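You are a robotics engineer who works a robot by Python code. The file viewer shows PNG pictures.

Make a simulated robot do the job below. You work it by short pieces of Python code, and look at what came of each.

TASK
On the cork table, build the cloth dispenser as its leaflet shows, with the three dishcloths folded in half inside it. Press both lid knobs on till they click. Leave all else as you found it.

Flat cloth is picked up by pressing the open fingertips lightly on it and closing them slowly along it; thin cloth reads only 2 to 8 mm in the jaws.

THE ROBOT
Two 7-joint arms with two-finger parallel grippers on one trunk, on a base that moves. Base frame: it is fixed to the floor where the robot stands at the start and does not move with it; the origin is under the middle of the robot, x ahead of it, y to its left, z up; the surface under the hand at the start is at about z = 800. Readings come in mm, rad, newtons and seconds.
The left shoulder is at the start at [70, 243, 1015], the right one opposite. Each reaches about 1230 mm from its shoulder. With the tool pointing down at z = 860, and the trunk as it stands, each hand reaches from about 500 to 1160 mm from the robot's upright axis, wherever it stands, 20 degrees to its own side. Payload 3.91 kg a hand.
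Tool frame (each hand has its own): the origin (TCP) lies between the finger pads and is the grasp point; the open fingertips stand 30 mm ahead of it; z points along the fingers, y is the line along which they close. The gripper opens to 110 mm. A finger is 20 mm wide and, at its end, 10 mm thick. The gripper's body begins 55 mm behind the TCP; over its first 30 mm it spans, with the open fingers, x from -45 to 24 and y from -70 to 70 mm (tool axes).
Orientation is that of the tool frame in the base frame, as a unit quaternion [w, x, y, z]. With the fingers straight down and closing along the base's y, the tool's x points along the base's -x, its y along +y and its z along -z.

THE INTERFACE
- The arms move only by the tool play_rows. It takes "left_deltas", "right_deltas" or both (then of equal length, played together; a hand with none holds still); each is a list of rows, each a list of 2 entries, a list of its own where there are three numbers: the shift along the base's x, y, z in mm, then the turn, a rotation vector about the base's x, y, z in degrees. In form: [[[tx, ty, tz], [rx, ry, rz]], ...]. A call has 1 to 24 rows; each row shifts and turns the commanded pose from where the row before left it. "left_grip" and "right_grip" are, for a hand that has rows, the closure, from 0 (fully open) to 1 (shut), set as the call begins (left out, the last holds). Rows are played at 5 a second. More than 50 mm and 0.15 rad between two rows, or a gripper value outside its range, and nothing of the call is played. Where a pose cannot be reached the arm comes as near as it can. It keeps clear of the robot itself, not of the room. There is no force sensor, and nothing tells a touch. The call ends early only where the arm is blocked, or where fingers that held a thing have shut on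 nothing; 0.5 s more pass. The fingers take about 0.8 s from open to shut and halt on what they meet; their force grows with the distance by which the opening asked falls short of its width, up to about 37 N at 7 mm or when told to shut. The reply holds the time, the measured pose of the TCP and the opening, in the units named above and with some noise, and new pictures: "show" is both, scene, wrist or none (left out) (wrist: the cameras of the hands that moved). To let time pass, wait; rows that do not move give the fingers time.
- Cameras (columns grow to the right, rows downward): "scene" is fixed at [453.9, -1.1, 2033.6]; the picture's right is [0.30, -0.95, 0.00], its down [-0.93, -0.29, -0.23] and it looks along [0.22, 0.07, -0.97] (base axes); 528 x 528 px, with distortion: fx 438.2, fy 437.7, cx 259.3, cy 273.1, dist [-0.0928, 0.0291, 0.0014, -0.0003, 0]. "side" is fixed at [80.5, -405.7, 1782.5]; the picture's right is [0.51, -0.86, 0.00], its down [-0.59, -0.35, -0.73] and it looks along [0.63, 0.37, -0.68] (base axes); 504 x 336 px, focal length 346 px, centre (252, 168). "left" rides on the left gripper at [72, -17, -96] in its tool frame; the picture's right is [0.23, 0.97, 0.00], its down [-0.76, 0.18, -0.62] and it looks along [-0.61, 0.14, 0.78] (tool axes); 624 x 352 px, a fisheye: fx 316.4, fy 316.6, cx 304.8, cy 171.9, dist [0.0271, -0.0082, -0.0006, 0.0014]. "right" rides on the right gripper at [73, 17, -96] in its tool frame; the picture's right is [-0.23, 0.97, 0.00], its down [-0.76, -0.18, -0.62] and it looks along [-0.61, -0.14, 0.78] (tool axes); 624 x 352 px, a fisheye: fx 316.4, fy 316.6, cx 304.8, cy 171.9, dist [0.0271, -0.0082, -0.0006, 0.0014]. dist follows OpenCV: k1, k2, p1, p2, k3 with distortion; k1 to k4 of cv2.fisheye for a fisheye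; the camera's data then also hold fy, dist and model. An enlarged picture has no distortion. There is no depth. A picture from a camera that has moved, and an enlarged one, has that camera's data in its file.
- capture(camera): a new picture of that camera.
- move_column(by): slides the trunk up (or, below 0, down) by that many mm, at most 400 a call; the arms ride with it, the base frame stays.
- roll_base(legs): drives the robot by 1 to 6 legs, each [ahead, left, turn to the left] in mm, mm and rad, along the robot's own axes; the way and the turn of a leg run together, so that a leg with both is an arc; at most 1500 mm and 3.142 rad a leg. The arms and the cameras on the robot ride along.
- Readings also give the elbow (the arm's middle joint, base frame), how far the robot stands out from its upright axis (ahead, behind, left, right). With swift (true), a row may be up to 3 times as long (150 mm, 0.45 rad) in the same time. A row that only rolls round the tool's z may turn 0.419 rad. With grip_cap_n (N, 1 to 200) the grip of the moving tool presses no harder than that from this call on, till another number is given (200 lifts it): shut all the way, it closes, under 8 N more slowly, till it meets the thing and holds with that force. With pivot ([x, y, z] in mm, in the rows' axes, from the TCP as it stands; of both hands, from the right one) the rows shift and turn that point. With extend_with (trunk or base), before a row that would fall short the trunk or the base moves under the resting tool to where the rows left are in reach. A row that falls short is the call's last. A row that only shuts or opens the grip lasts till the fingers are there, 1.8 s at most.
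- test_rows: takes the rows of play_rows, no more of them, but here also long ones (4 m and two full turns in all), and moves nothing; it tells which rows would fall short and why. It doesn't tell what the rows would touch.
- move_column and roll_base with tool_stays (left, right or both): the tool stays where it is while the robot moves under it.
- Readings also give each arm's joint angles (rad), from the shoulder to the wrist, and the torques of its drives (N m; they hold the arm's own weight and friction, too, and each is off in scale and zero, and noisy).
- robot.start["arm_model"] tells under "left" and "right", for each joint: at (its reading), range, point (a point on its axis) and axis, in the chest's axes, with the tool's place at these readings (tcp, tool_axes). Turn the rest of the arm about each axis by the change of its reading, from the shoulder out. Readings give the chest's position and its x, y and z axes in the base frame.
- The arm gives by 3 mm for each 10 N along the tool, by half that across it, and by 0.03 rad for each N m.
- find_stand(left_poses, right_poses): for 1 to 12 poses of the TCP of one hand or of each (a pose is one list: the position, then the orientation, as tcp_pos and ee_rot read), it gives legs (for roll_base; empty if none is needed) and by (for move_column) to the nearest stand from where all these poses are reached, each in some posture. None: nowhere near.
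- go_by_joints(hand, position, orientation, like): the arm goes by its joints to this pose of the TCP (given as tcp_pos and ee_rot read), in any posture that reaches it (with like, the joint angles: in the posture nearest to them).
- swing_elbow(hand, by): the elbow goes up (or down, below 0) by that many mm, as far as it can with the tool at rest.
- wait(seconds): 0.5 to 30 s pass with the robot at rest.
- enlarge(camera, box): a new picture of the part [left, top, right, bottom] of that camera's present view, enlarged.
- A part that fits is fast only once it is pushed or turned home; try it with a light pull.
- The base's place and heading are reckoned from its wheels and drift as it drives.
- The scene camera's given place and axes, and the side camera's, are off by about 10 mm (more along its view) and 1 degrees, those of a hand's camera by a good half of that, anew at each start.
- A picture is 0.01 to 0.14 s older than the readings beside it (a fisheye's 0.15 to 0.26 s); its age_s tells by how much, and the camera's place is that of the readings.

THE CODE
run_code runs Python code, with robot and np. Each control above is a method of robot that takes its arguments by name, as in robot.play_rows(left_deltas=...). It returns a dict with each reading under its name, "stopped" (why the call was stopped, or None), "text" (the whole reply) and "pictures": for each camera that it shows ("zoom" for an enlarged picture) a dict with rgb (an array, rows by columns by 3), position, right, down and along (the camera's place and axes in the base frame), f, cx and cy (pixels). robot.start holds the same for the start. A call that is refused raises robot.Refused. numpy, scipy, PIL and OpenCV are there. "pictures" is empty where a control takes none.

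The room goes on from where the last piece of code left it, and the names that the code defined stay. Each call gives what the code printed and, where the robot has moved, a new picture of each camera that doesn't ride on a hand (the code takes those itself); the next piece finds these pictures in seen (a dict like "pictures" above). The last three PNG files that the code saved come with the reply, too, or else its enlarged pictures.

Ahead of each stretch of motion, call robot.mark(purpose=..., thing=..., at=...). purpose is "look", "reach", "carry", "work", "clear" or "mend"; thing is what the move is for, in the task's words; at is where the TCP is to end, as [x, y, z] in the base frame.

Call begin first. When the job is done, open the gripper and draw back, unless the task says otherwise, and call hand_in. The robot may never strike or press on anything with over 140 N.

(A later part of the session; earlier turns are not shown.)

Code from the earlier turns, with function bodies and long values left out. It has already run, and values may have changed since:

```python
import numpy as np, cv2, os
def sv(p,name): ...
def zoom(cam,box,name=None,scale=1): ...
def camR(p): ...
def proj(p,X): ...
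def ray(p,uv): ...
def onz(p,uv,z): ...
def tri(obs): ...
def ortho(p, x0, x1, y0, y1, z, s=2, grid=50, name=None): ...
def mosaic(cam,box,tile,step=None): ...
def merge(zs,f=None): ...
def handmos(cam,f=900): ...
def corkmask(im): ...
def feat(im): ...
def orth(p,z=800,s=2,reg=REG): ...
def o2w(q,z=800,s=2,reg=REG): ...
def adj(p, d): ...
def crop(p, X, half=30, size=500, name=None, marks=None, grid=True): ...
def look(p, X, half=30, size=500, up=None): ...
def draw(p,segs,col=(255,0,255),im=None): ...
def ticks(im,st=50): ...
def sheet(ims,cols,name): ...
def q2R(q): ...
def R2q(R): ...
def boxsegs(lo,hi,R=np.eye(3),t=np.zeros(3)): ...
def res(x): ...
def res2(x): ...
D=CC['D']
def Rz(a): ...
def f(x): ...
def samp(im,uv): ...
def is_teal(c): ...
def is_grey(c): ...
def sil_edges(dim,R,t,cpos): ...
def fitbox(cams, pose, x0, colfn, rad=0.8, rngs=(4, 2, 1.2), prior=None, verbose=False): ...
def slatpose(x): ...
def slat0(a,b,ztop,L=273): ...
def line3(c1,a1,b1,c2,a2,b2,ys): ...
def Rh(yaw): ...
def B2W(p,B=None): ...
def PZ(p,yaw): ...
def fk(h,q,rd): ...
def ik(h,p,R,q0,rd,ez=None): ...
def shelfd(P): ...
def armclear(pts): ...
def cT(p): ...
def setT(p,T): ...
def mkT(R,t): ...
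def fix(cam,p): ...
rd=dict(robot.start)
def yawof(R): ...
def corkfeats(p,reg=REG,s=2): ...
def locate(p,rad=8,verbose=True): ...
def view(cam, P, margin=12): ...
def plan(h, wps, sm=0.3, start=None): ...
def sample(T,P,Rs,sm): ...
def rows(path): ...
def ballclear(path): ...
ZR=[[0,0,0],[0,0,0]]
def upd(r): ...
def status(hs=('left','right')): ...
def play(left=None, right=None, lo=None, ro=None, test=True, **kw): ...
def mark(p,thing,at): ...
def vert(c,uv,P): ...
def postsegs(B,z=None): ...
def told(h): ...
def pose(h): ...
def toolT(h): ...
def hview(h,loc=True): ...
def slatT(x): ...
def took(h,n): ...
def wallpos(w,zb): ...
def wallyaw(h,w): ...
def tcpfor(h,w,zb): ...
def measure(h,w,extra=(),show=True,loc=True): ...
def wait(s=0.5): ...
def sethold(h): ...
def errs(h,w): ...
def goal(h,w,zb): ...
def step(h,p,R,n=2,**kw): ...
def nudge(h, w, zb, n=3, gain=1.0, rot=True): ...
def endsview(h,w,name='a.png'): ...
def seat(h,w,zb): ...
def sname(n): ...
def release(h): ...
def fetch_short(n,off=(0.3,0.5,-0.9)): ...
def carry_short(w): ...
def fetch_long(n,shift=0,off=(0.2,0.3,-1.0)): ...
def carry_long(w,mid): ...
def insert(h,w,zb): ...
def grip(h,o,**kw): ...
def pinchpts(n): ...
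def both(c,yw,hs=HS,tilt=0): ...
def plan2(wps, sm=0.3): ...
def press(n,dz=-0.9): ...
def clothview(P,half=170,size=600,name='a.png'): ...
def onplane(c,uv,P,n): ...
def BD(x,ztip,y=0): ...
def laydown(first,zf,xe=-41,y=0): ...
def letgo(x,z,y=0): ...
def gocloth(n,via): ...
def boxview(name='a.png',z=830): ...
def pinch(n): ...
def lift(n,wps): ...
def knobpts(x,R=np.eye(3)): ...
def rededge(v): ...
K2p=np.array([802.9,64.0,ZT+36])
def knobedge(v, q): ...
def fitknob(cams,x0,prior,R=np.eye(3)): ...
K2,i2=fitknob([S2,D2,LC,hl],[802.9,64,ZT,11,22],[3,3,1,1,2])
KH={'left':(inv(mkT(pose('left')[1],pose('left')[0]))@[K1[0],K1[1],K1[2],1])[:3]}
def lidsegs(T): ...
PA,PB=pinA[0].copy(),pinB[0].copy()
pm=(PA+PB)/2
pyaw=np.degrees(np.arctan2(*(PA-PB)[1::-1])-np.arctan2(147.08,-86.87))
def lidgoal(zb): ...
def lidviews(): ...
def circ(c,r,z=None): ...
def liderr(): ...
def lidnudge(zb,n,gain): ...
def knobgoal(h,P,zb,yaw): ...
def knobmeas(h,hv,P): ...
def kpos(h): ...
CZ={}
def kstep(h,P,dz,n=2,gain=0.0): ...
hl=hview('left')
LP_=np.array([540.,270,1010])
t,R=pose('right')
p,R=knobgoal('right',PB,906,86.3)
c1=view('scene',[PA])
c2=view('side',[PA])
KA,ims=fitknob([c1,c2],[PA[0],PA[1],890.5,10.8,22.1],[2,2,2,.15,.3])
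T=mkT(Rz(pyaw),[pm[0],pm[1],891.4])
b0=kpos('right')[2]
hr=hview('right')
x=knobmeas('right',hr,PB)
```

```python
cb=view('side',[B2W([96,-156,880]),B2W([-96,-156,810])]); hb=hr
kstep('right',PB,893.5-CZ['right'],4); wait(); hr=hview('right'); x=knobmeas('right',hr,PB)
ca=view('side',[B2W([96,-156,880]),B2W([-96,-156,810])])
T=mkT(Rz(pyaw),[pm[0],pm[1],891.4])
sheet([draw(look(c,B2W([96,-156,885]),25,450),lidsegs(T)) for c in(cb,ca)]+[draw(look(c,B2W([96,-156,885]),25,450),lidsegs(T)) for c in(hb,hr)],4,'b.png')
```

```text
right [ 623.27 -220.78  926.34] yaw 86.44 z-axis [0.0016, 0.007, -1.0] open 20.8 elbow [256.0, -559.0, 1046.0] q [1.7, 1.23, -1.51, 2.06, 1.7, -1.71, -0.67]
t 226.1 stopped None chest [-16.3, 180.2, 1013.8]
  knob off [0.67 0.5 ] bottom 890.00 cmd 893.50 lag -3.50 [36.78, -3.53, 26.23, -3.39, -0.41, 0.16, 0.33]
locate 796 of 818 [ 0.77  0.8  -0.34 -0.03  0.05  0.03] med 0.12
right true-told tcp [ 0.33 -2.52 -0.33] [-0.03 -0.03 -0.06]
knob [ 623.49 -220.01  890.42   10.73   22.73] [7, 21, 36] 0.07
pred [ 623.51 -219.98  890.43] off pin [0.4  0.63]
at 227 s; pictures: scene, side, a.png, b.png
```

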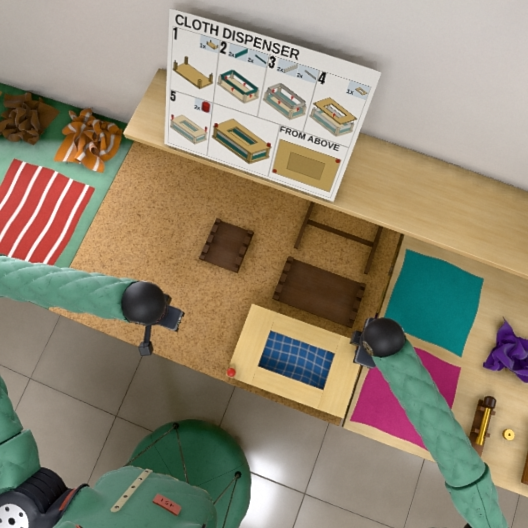

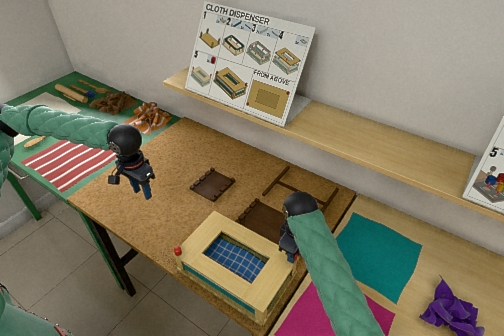

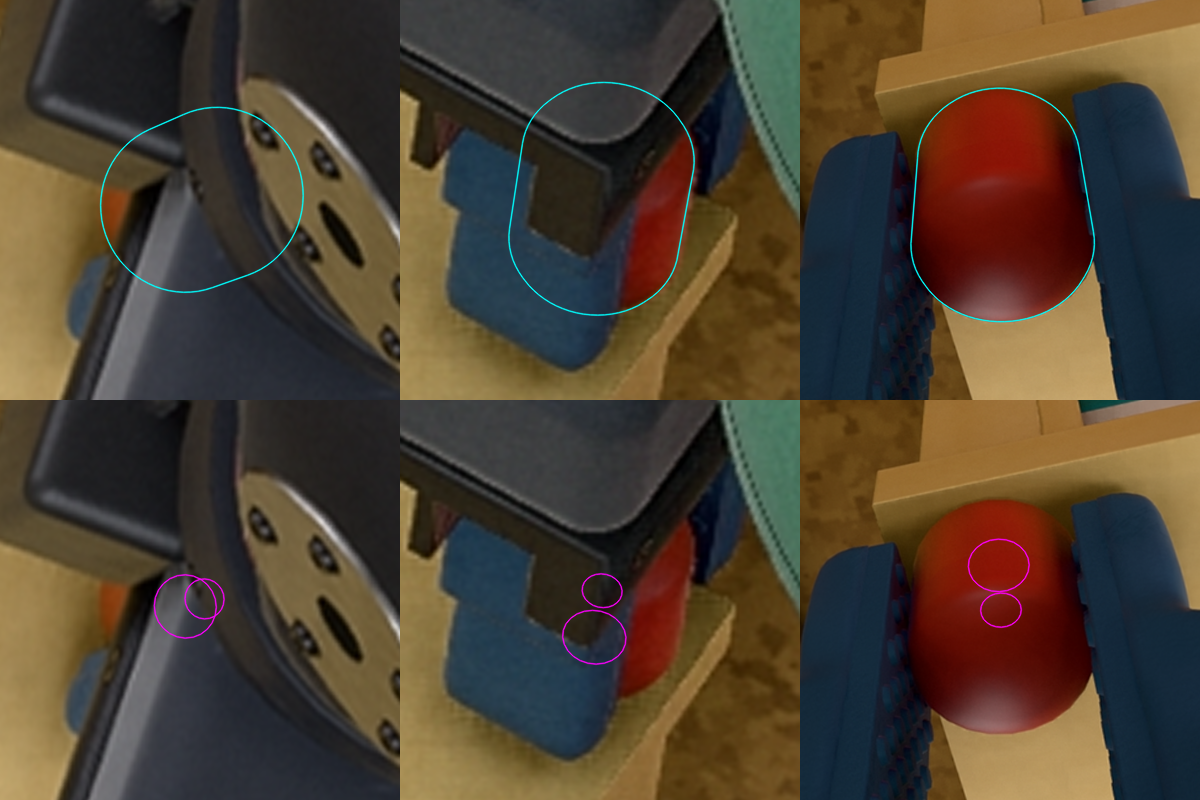

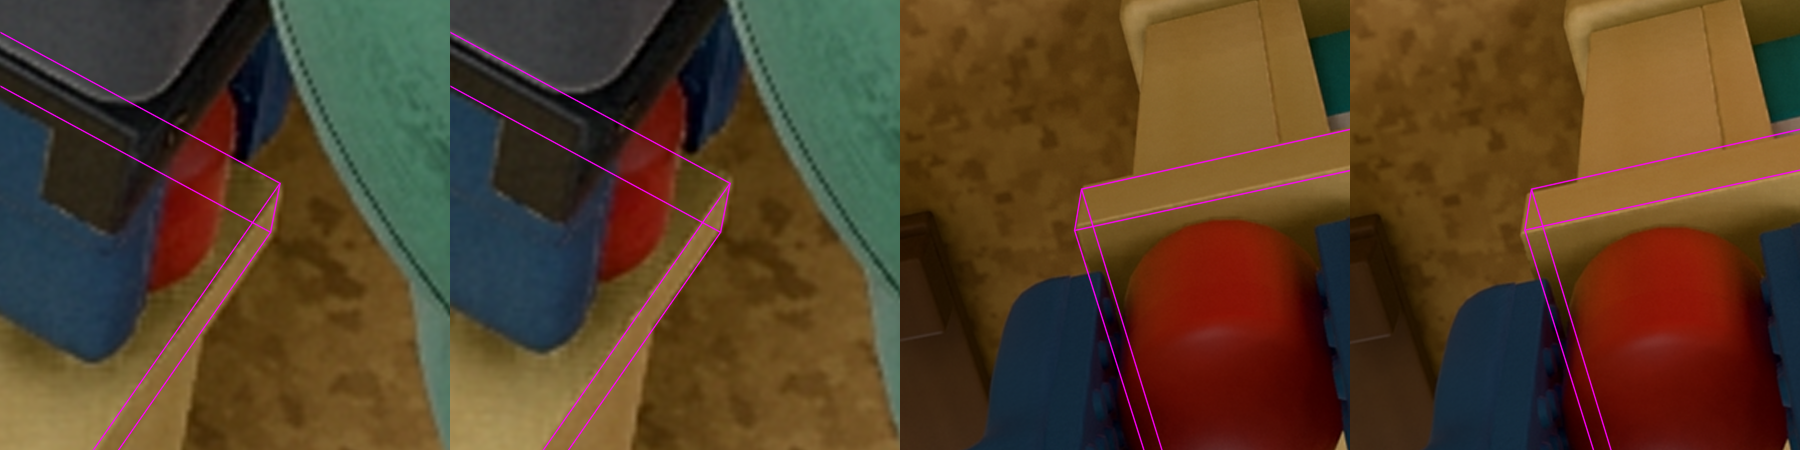

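```python
kstep('right',PB,-3.3,2)
t=pose('right')[0]; RP_=np.array([600.,-370,1010]); mark('clear','lid knob',RP_)
play(right=[ZR],ro=45,test=False)
play(right=plan('right',[(t+[0,0,40],None,130),(RP_,None,220)])); wait()
s_,d_=boxview('a.png',870)
for P in(PA,PB): fitknob([s_,d_],[P[0],P[1],890.5,10.8,22.1],[2,2,2,.15,.3])
hl=hview('left',False); hr=hview('right',False)
sheet([look(hr,B2W([0,-150,850]),150,700)['rgb'][::-1,::-1].copy(),look(hl,B2W([60,150,850]),150,700)['rgb'][::-1,::-1].copy()],2,'b.png')
s0=robot.start['pictures']['scene']['rgb']; s1=robot.capture(camera='scene')['pictures']['scene']['rgb']
sv(cv2.resize(np.hstack([s0,s1]),None,fx=1.5,fy=1.5,interpolation=cv2.INTER_CUBIC),'c.png')
```

```text
right [ 622.93 -220.92  926.07] yaw 86.27 z-axis [0.0016, 0.007, -1.0] open 20.8 elbow [255.0, -559.0, 1046.0] q [1.7, 1.24, -1.51, 2.06, 1.7, -1.71, -0.67]
t 227.2 stopped None chest [-16.4, 180.2, 1014.2]
  knob off [0.31 0.33] bottom 889.72 cmd 890.20 lag -0.48 [33.89, -3.19, 23.62, -2.57, -0.05, 0.01, 0.18]
right [ 623.33 -221.32  925.97] yaw 86.27 z-axis [0.0031, 0.0084, -1.0] open 44.7 elbow [255.0, -559.0, 1045.0] q [1.7, 1.24, -1.51, 2.06, 1.7, -1.71, -0.67]
t 228.1 stopped None chest [-16.8, 180.4, 1014.1]
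right [ 600.33 -370.22 1009.77] yaw 86.44 z-axis [0.0017, 0.0098, -1.0] open 44.7 elbow [170.0, -587.0, 1047.0] q [1.78, 1.4, -1.43, 1.93, 1.74, -1.87, -0.95]
t 229.9 stopped None chest [-17.2, 179.8, 1014.4]
knob [467.16  83.72 890.46  10.73  22.1 ] [90, 81] 0.10
knob [ 623.13 -220.31  890.71   10.81   22.44] [77, 84] 0.11
at 230 s; pictures: scene, side, a.png, b.png, c.png
```

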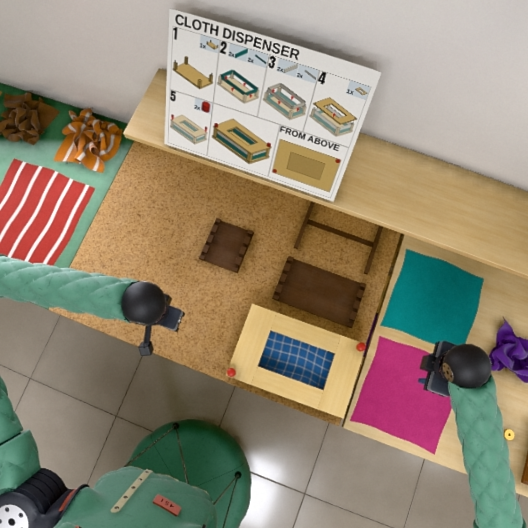

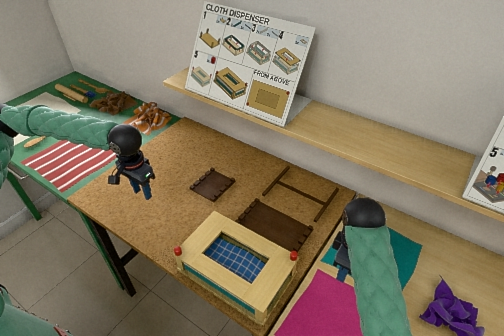

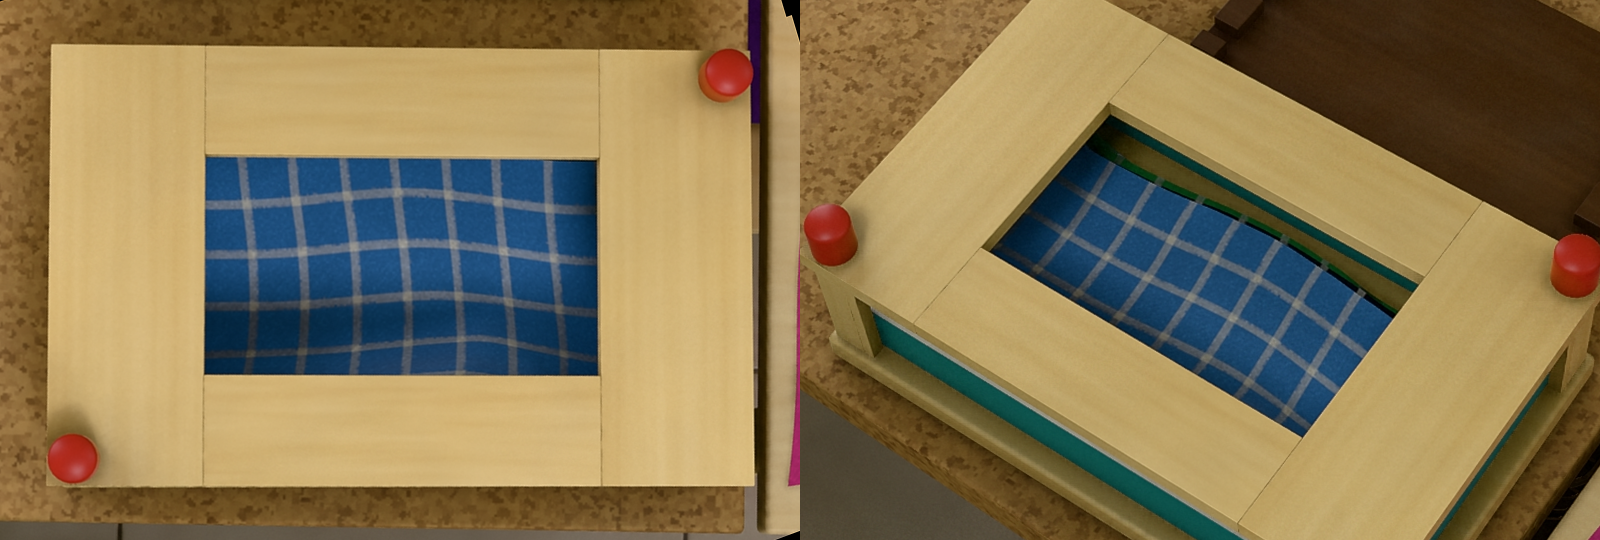

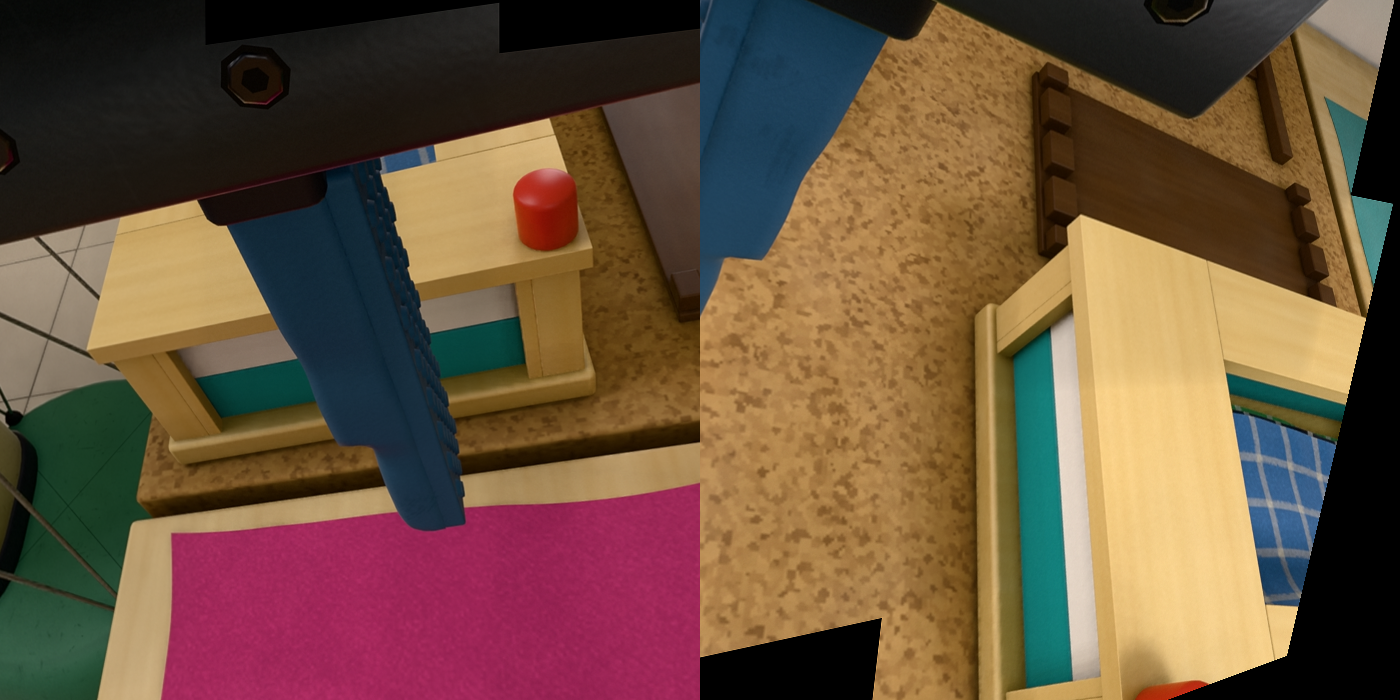

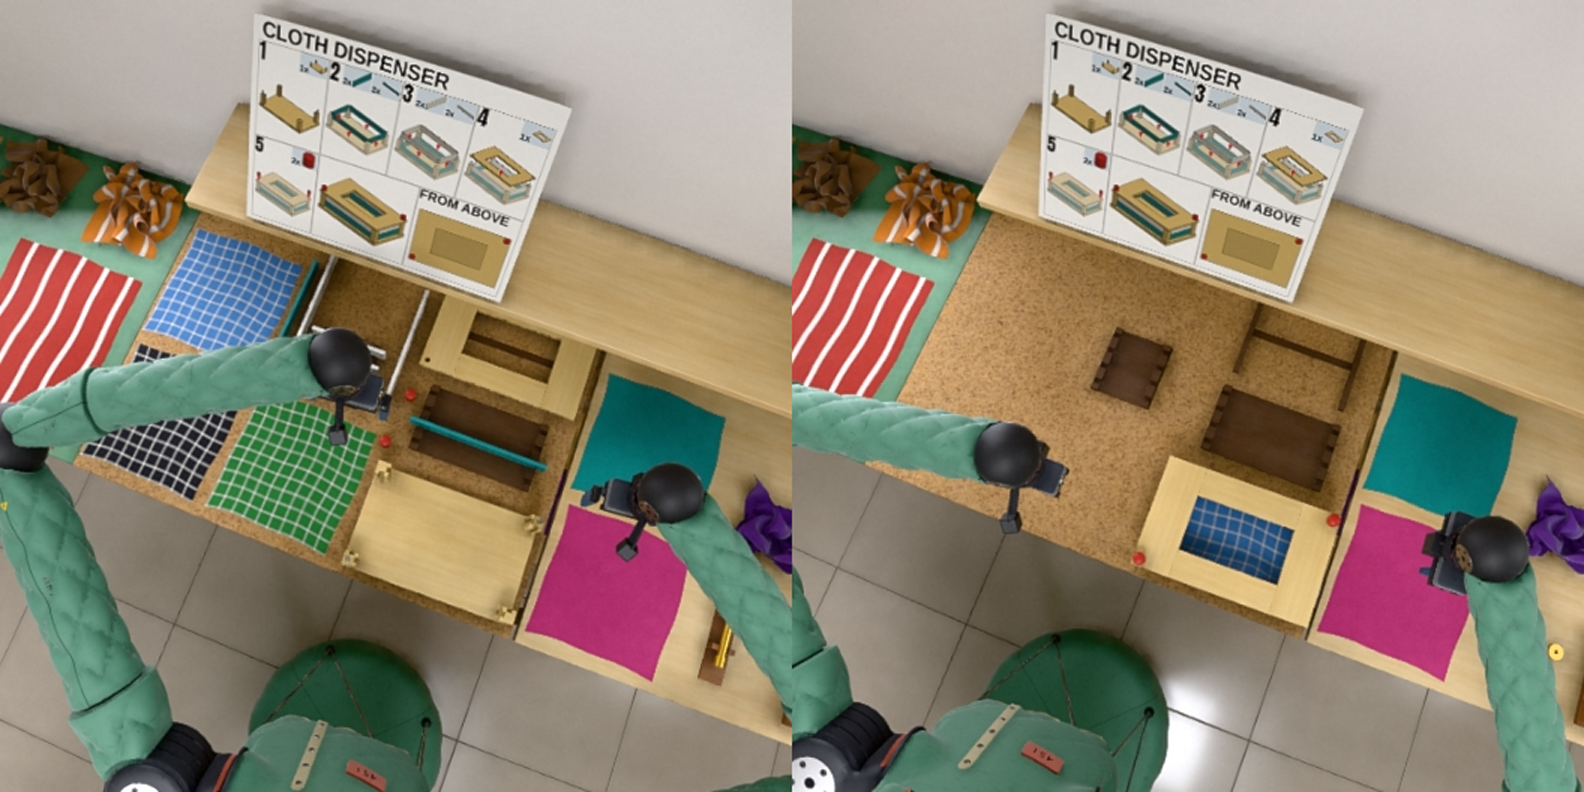

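Request:
hand_in()

```text
Handed in.
```

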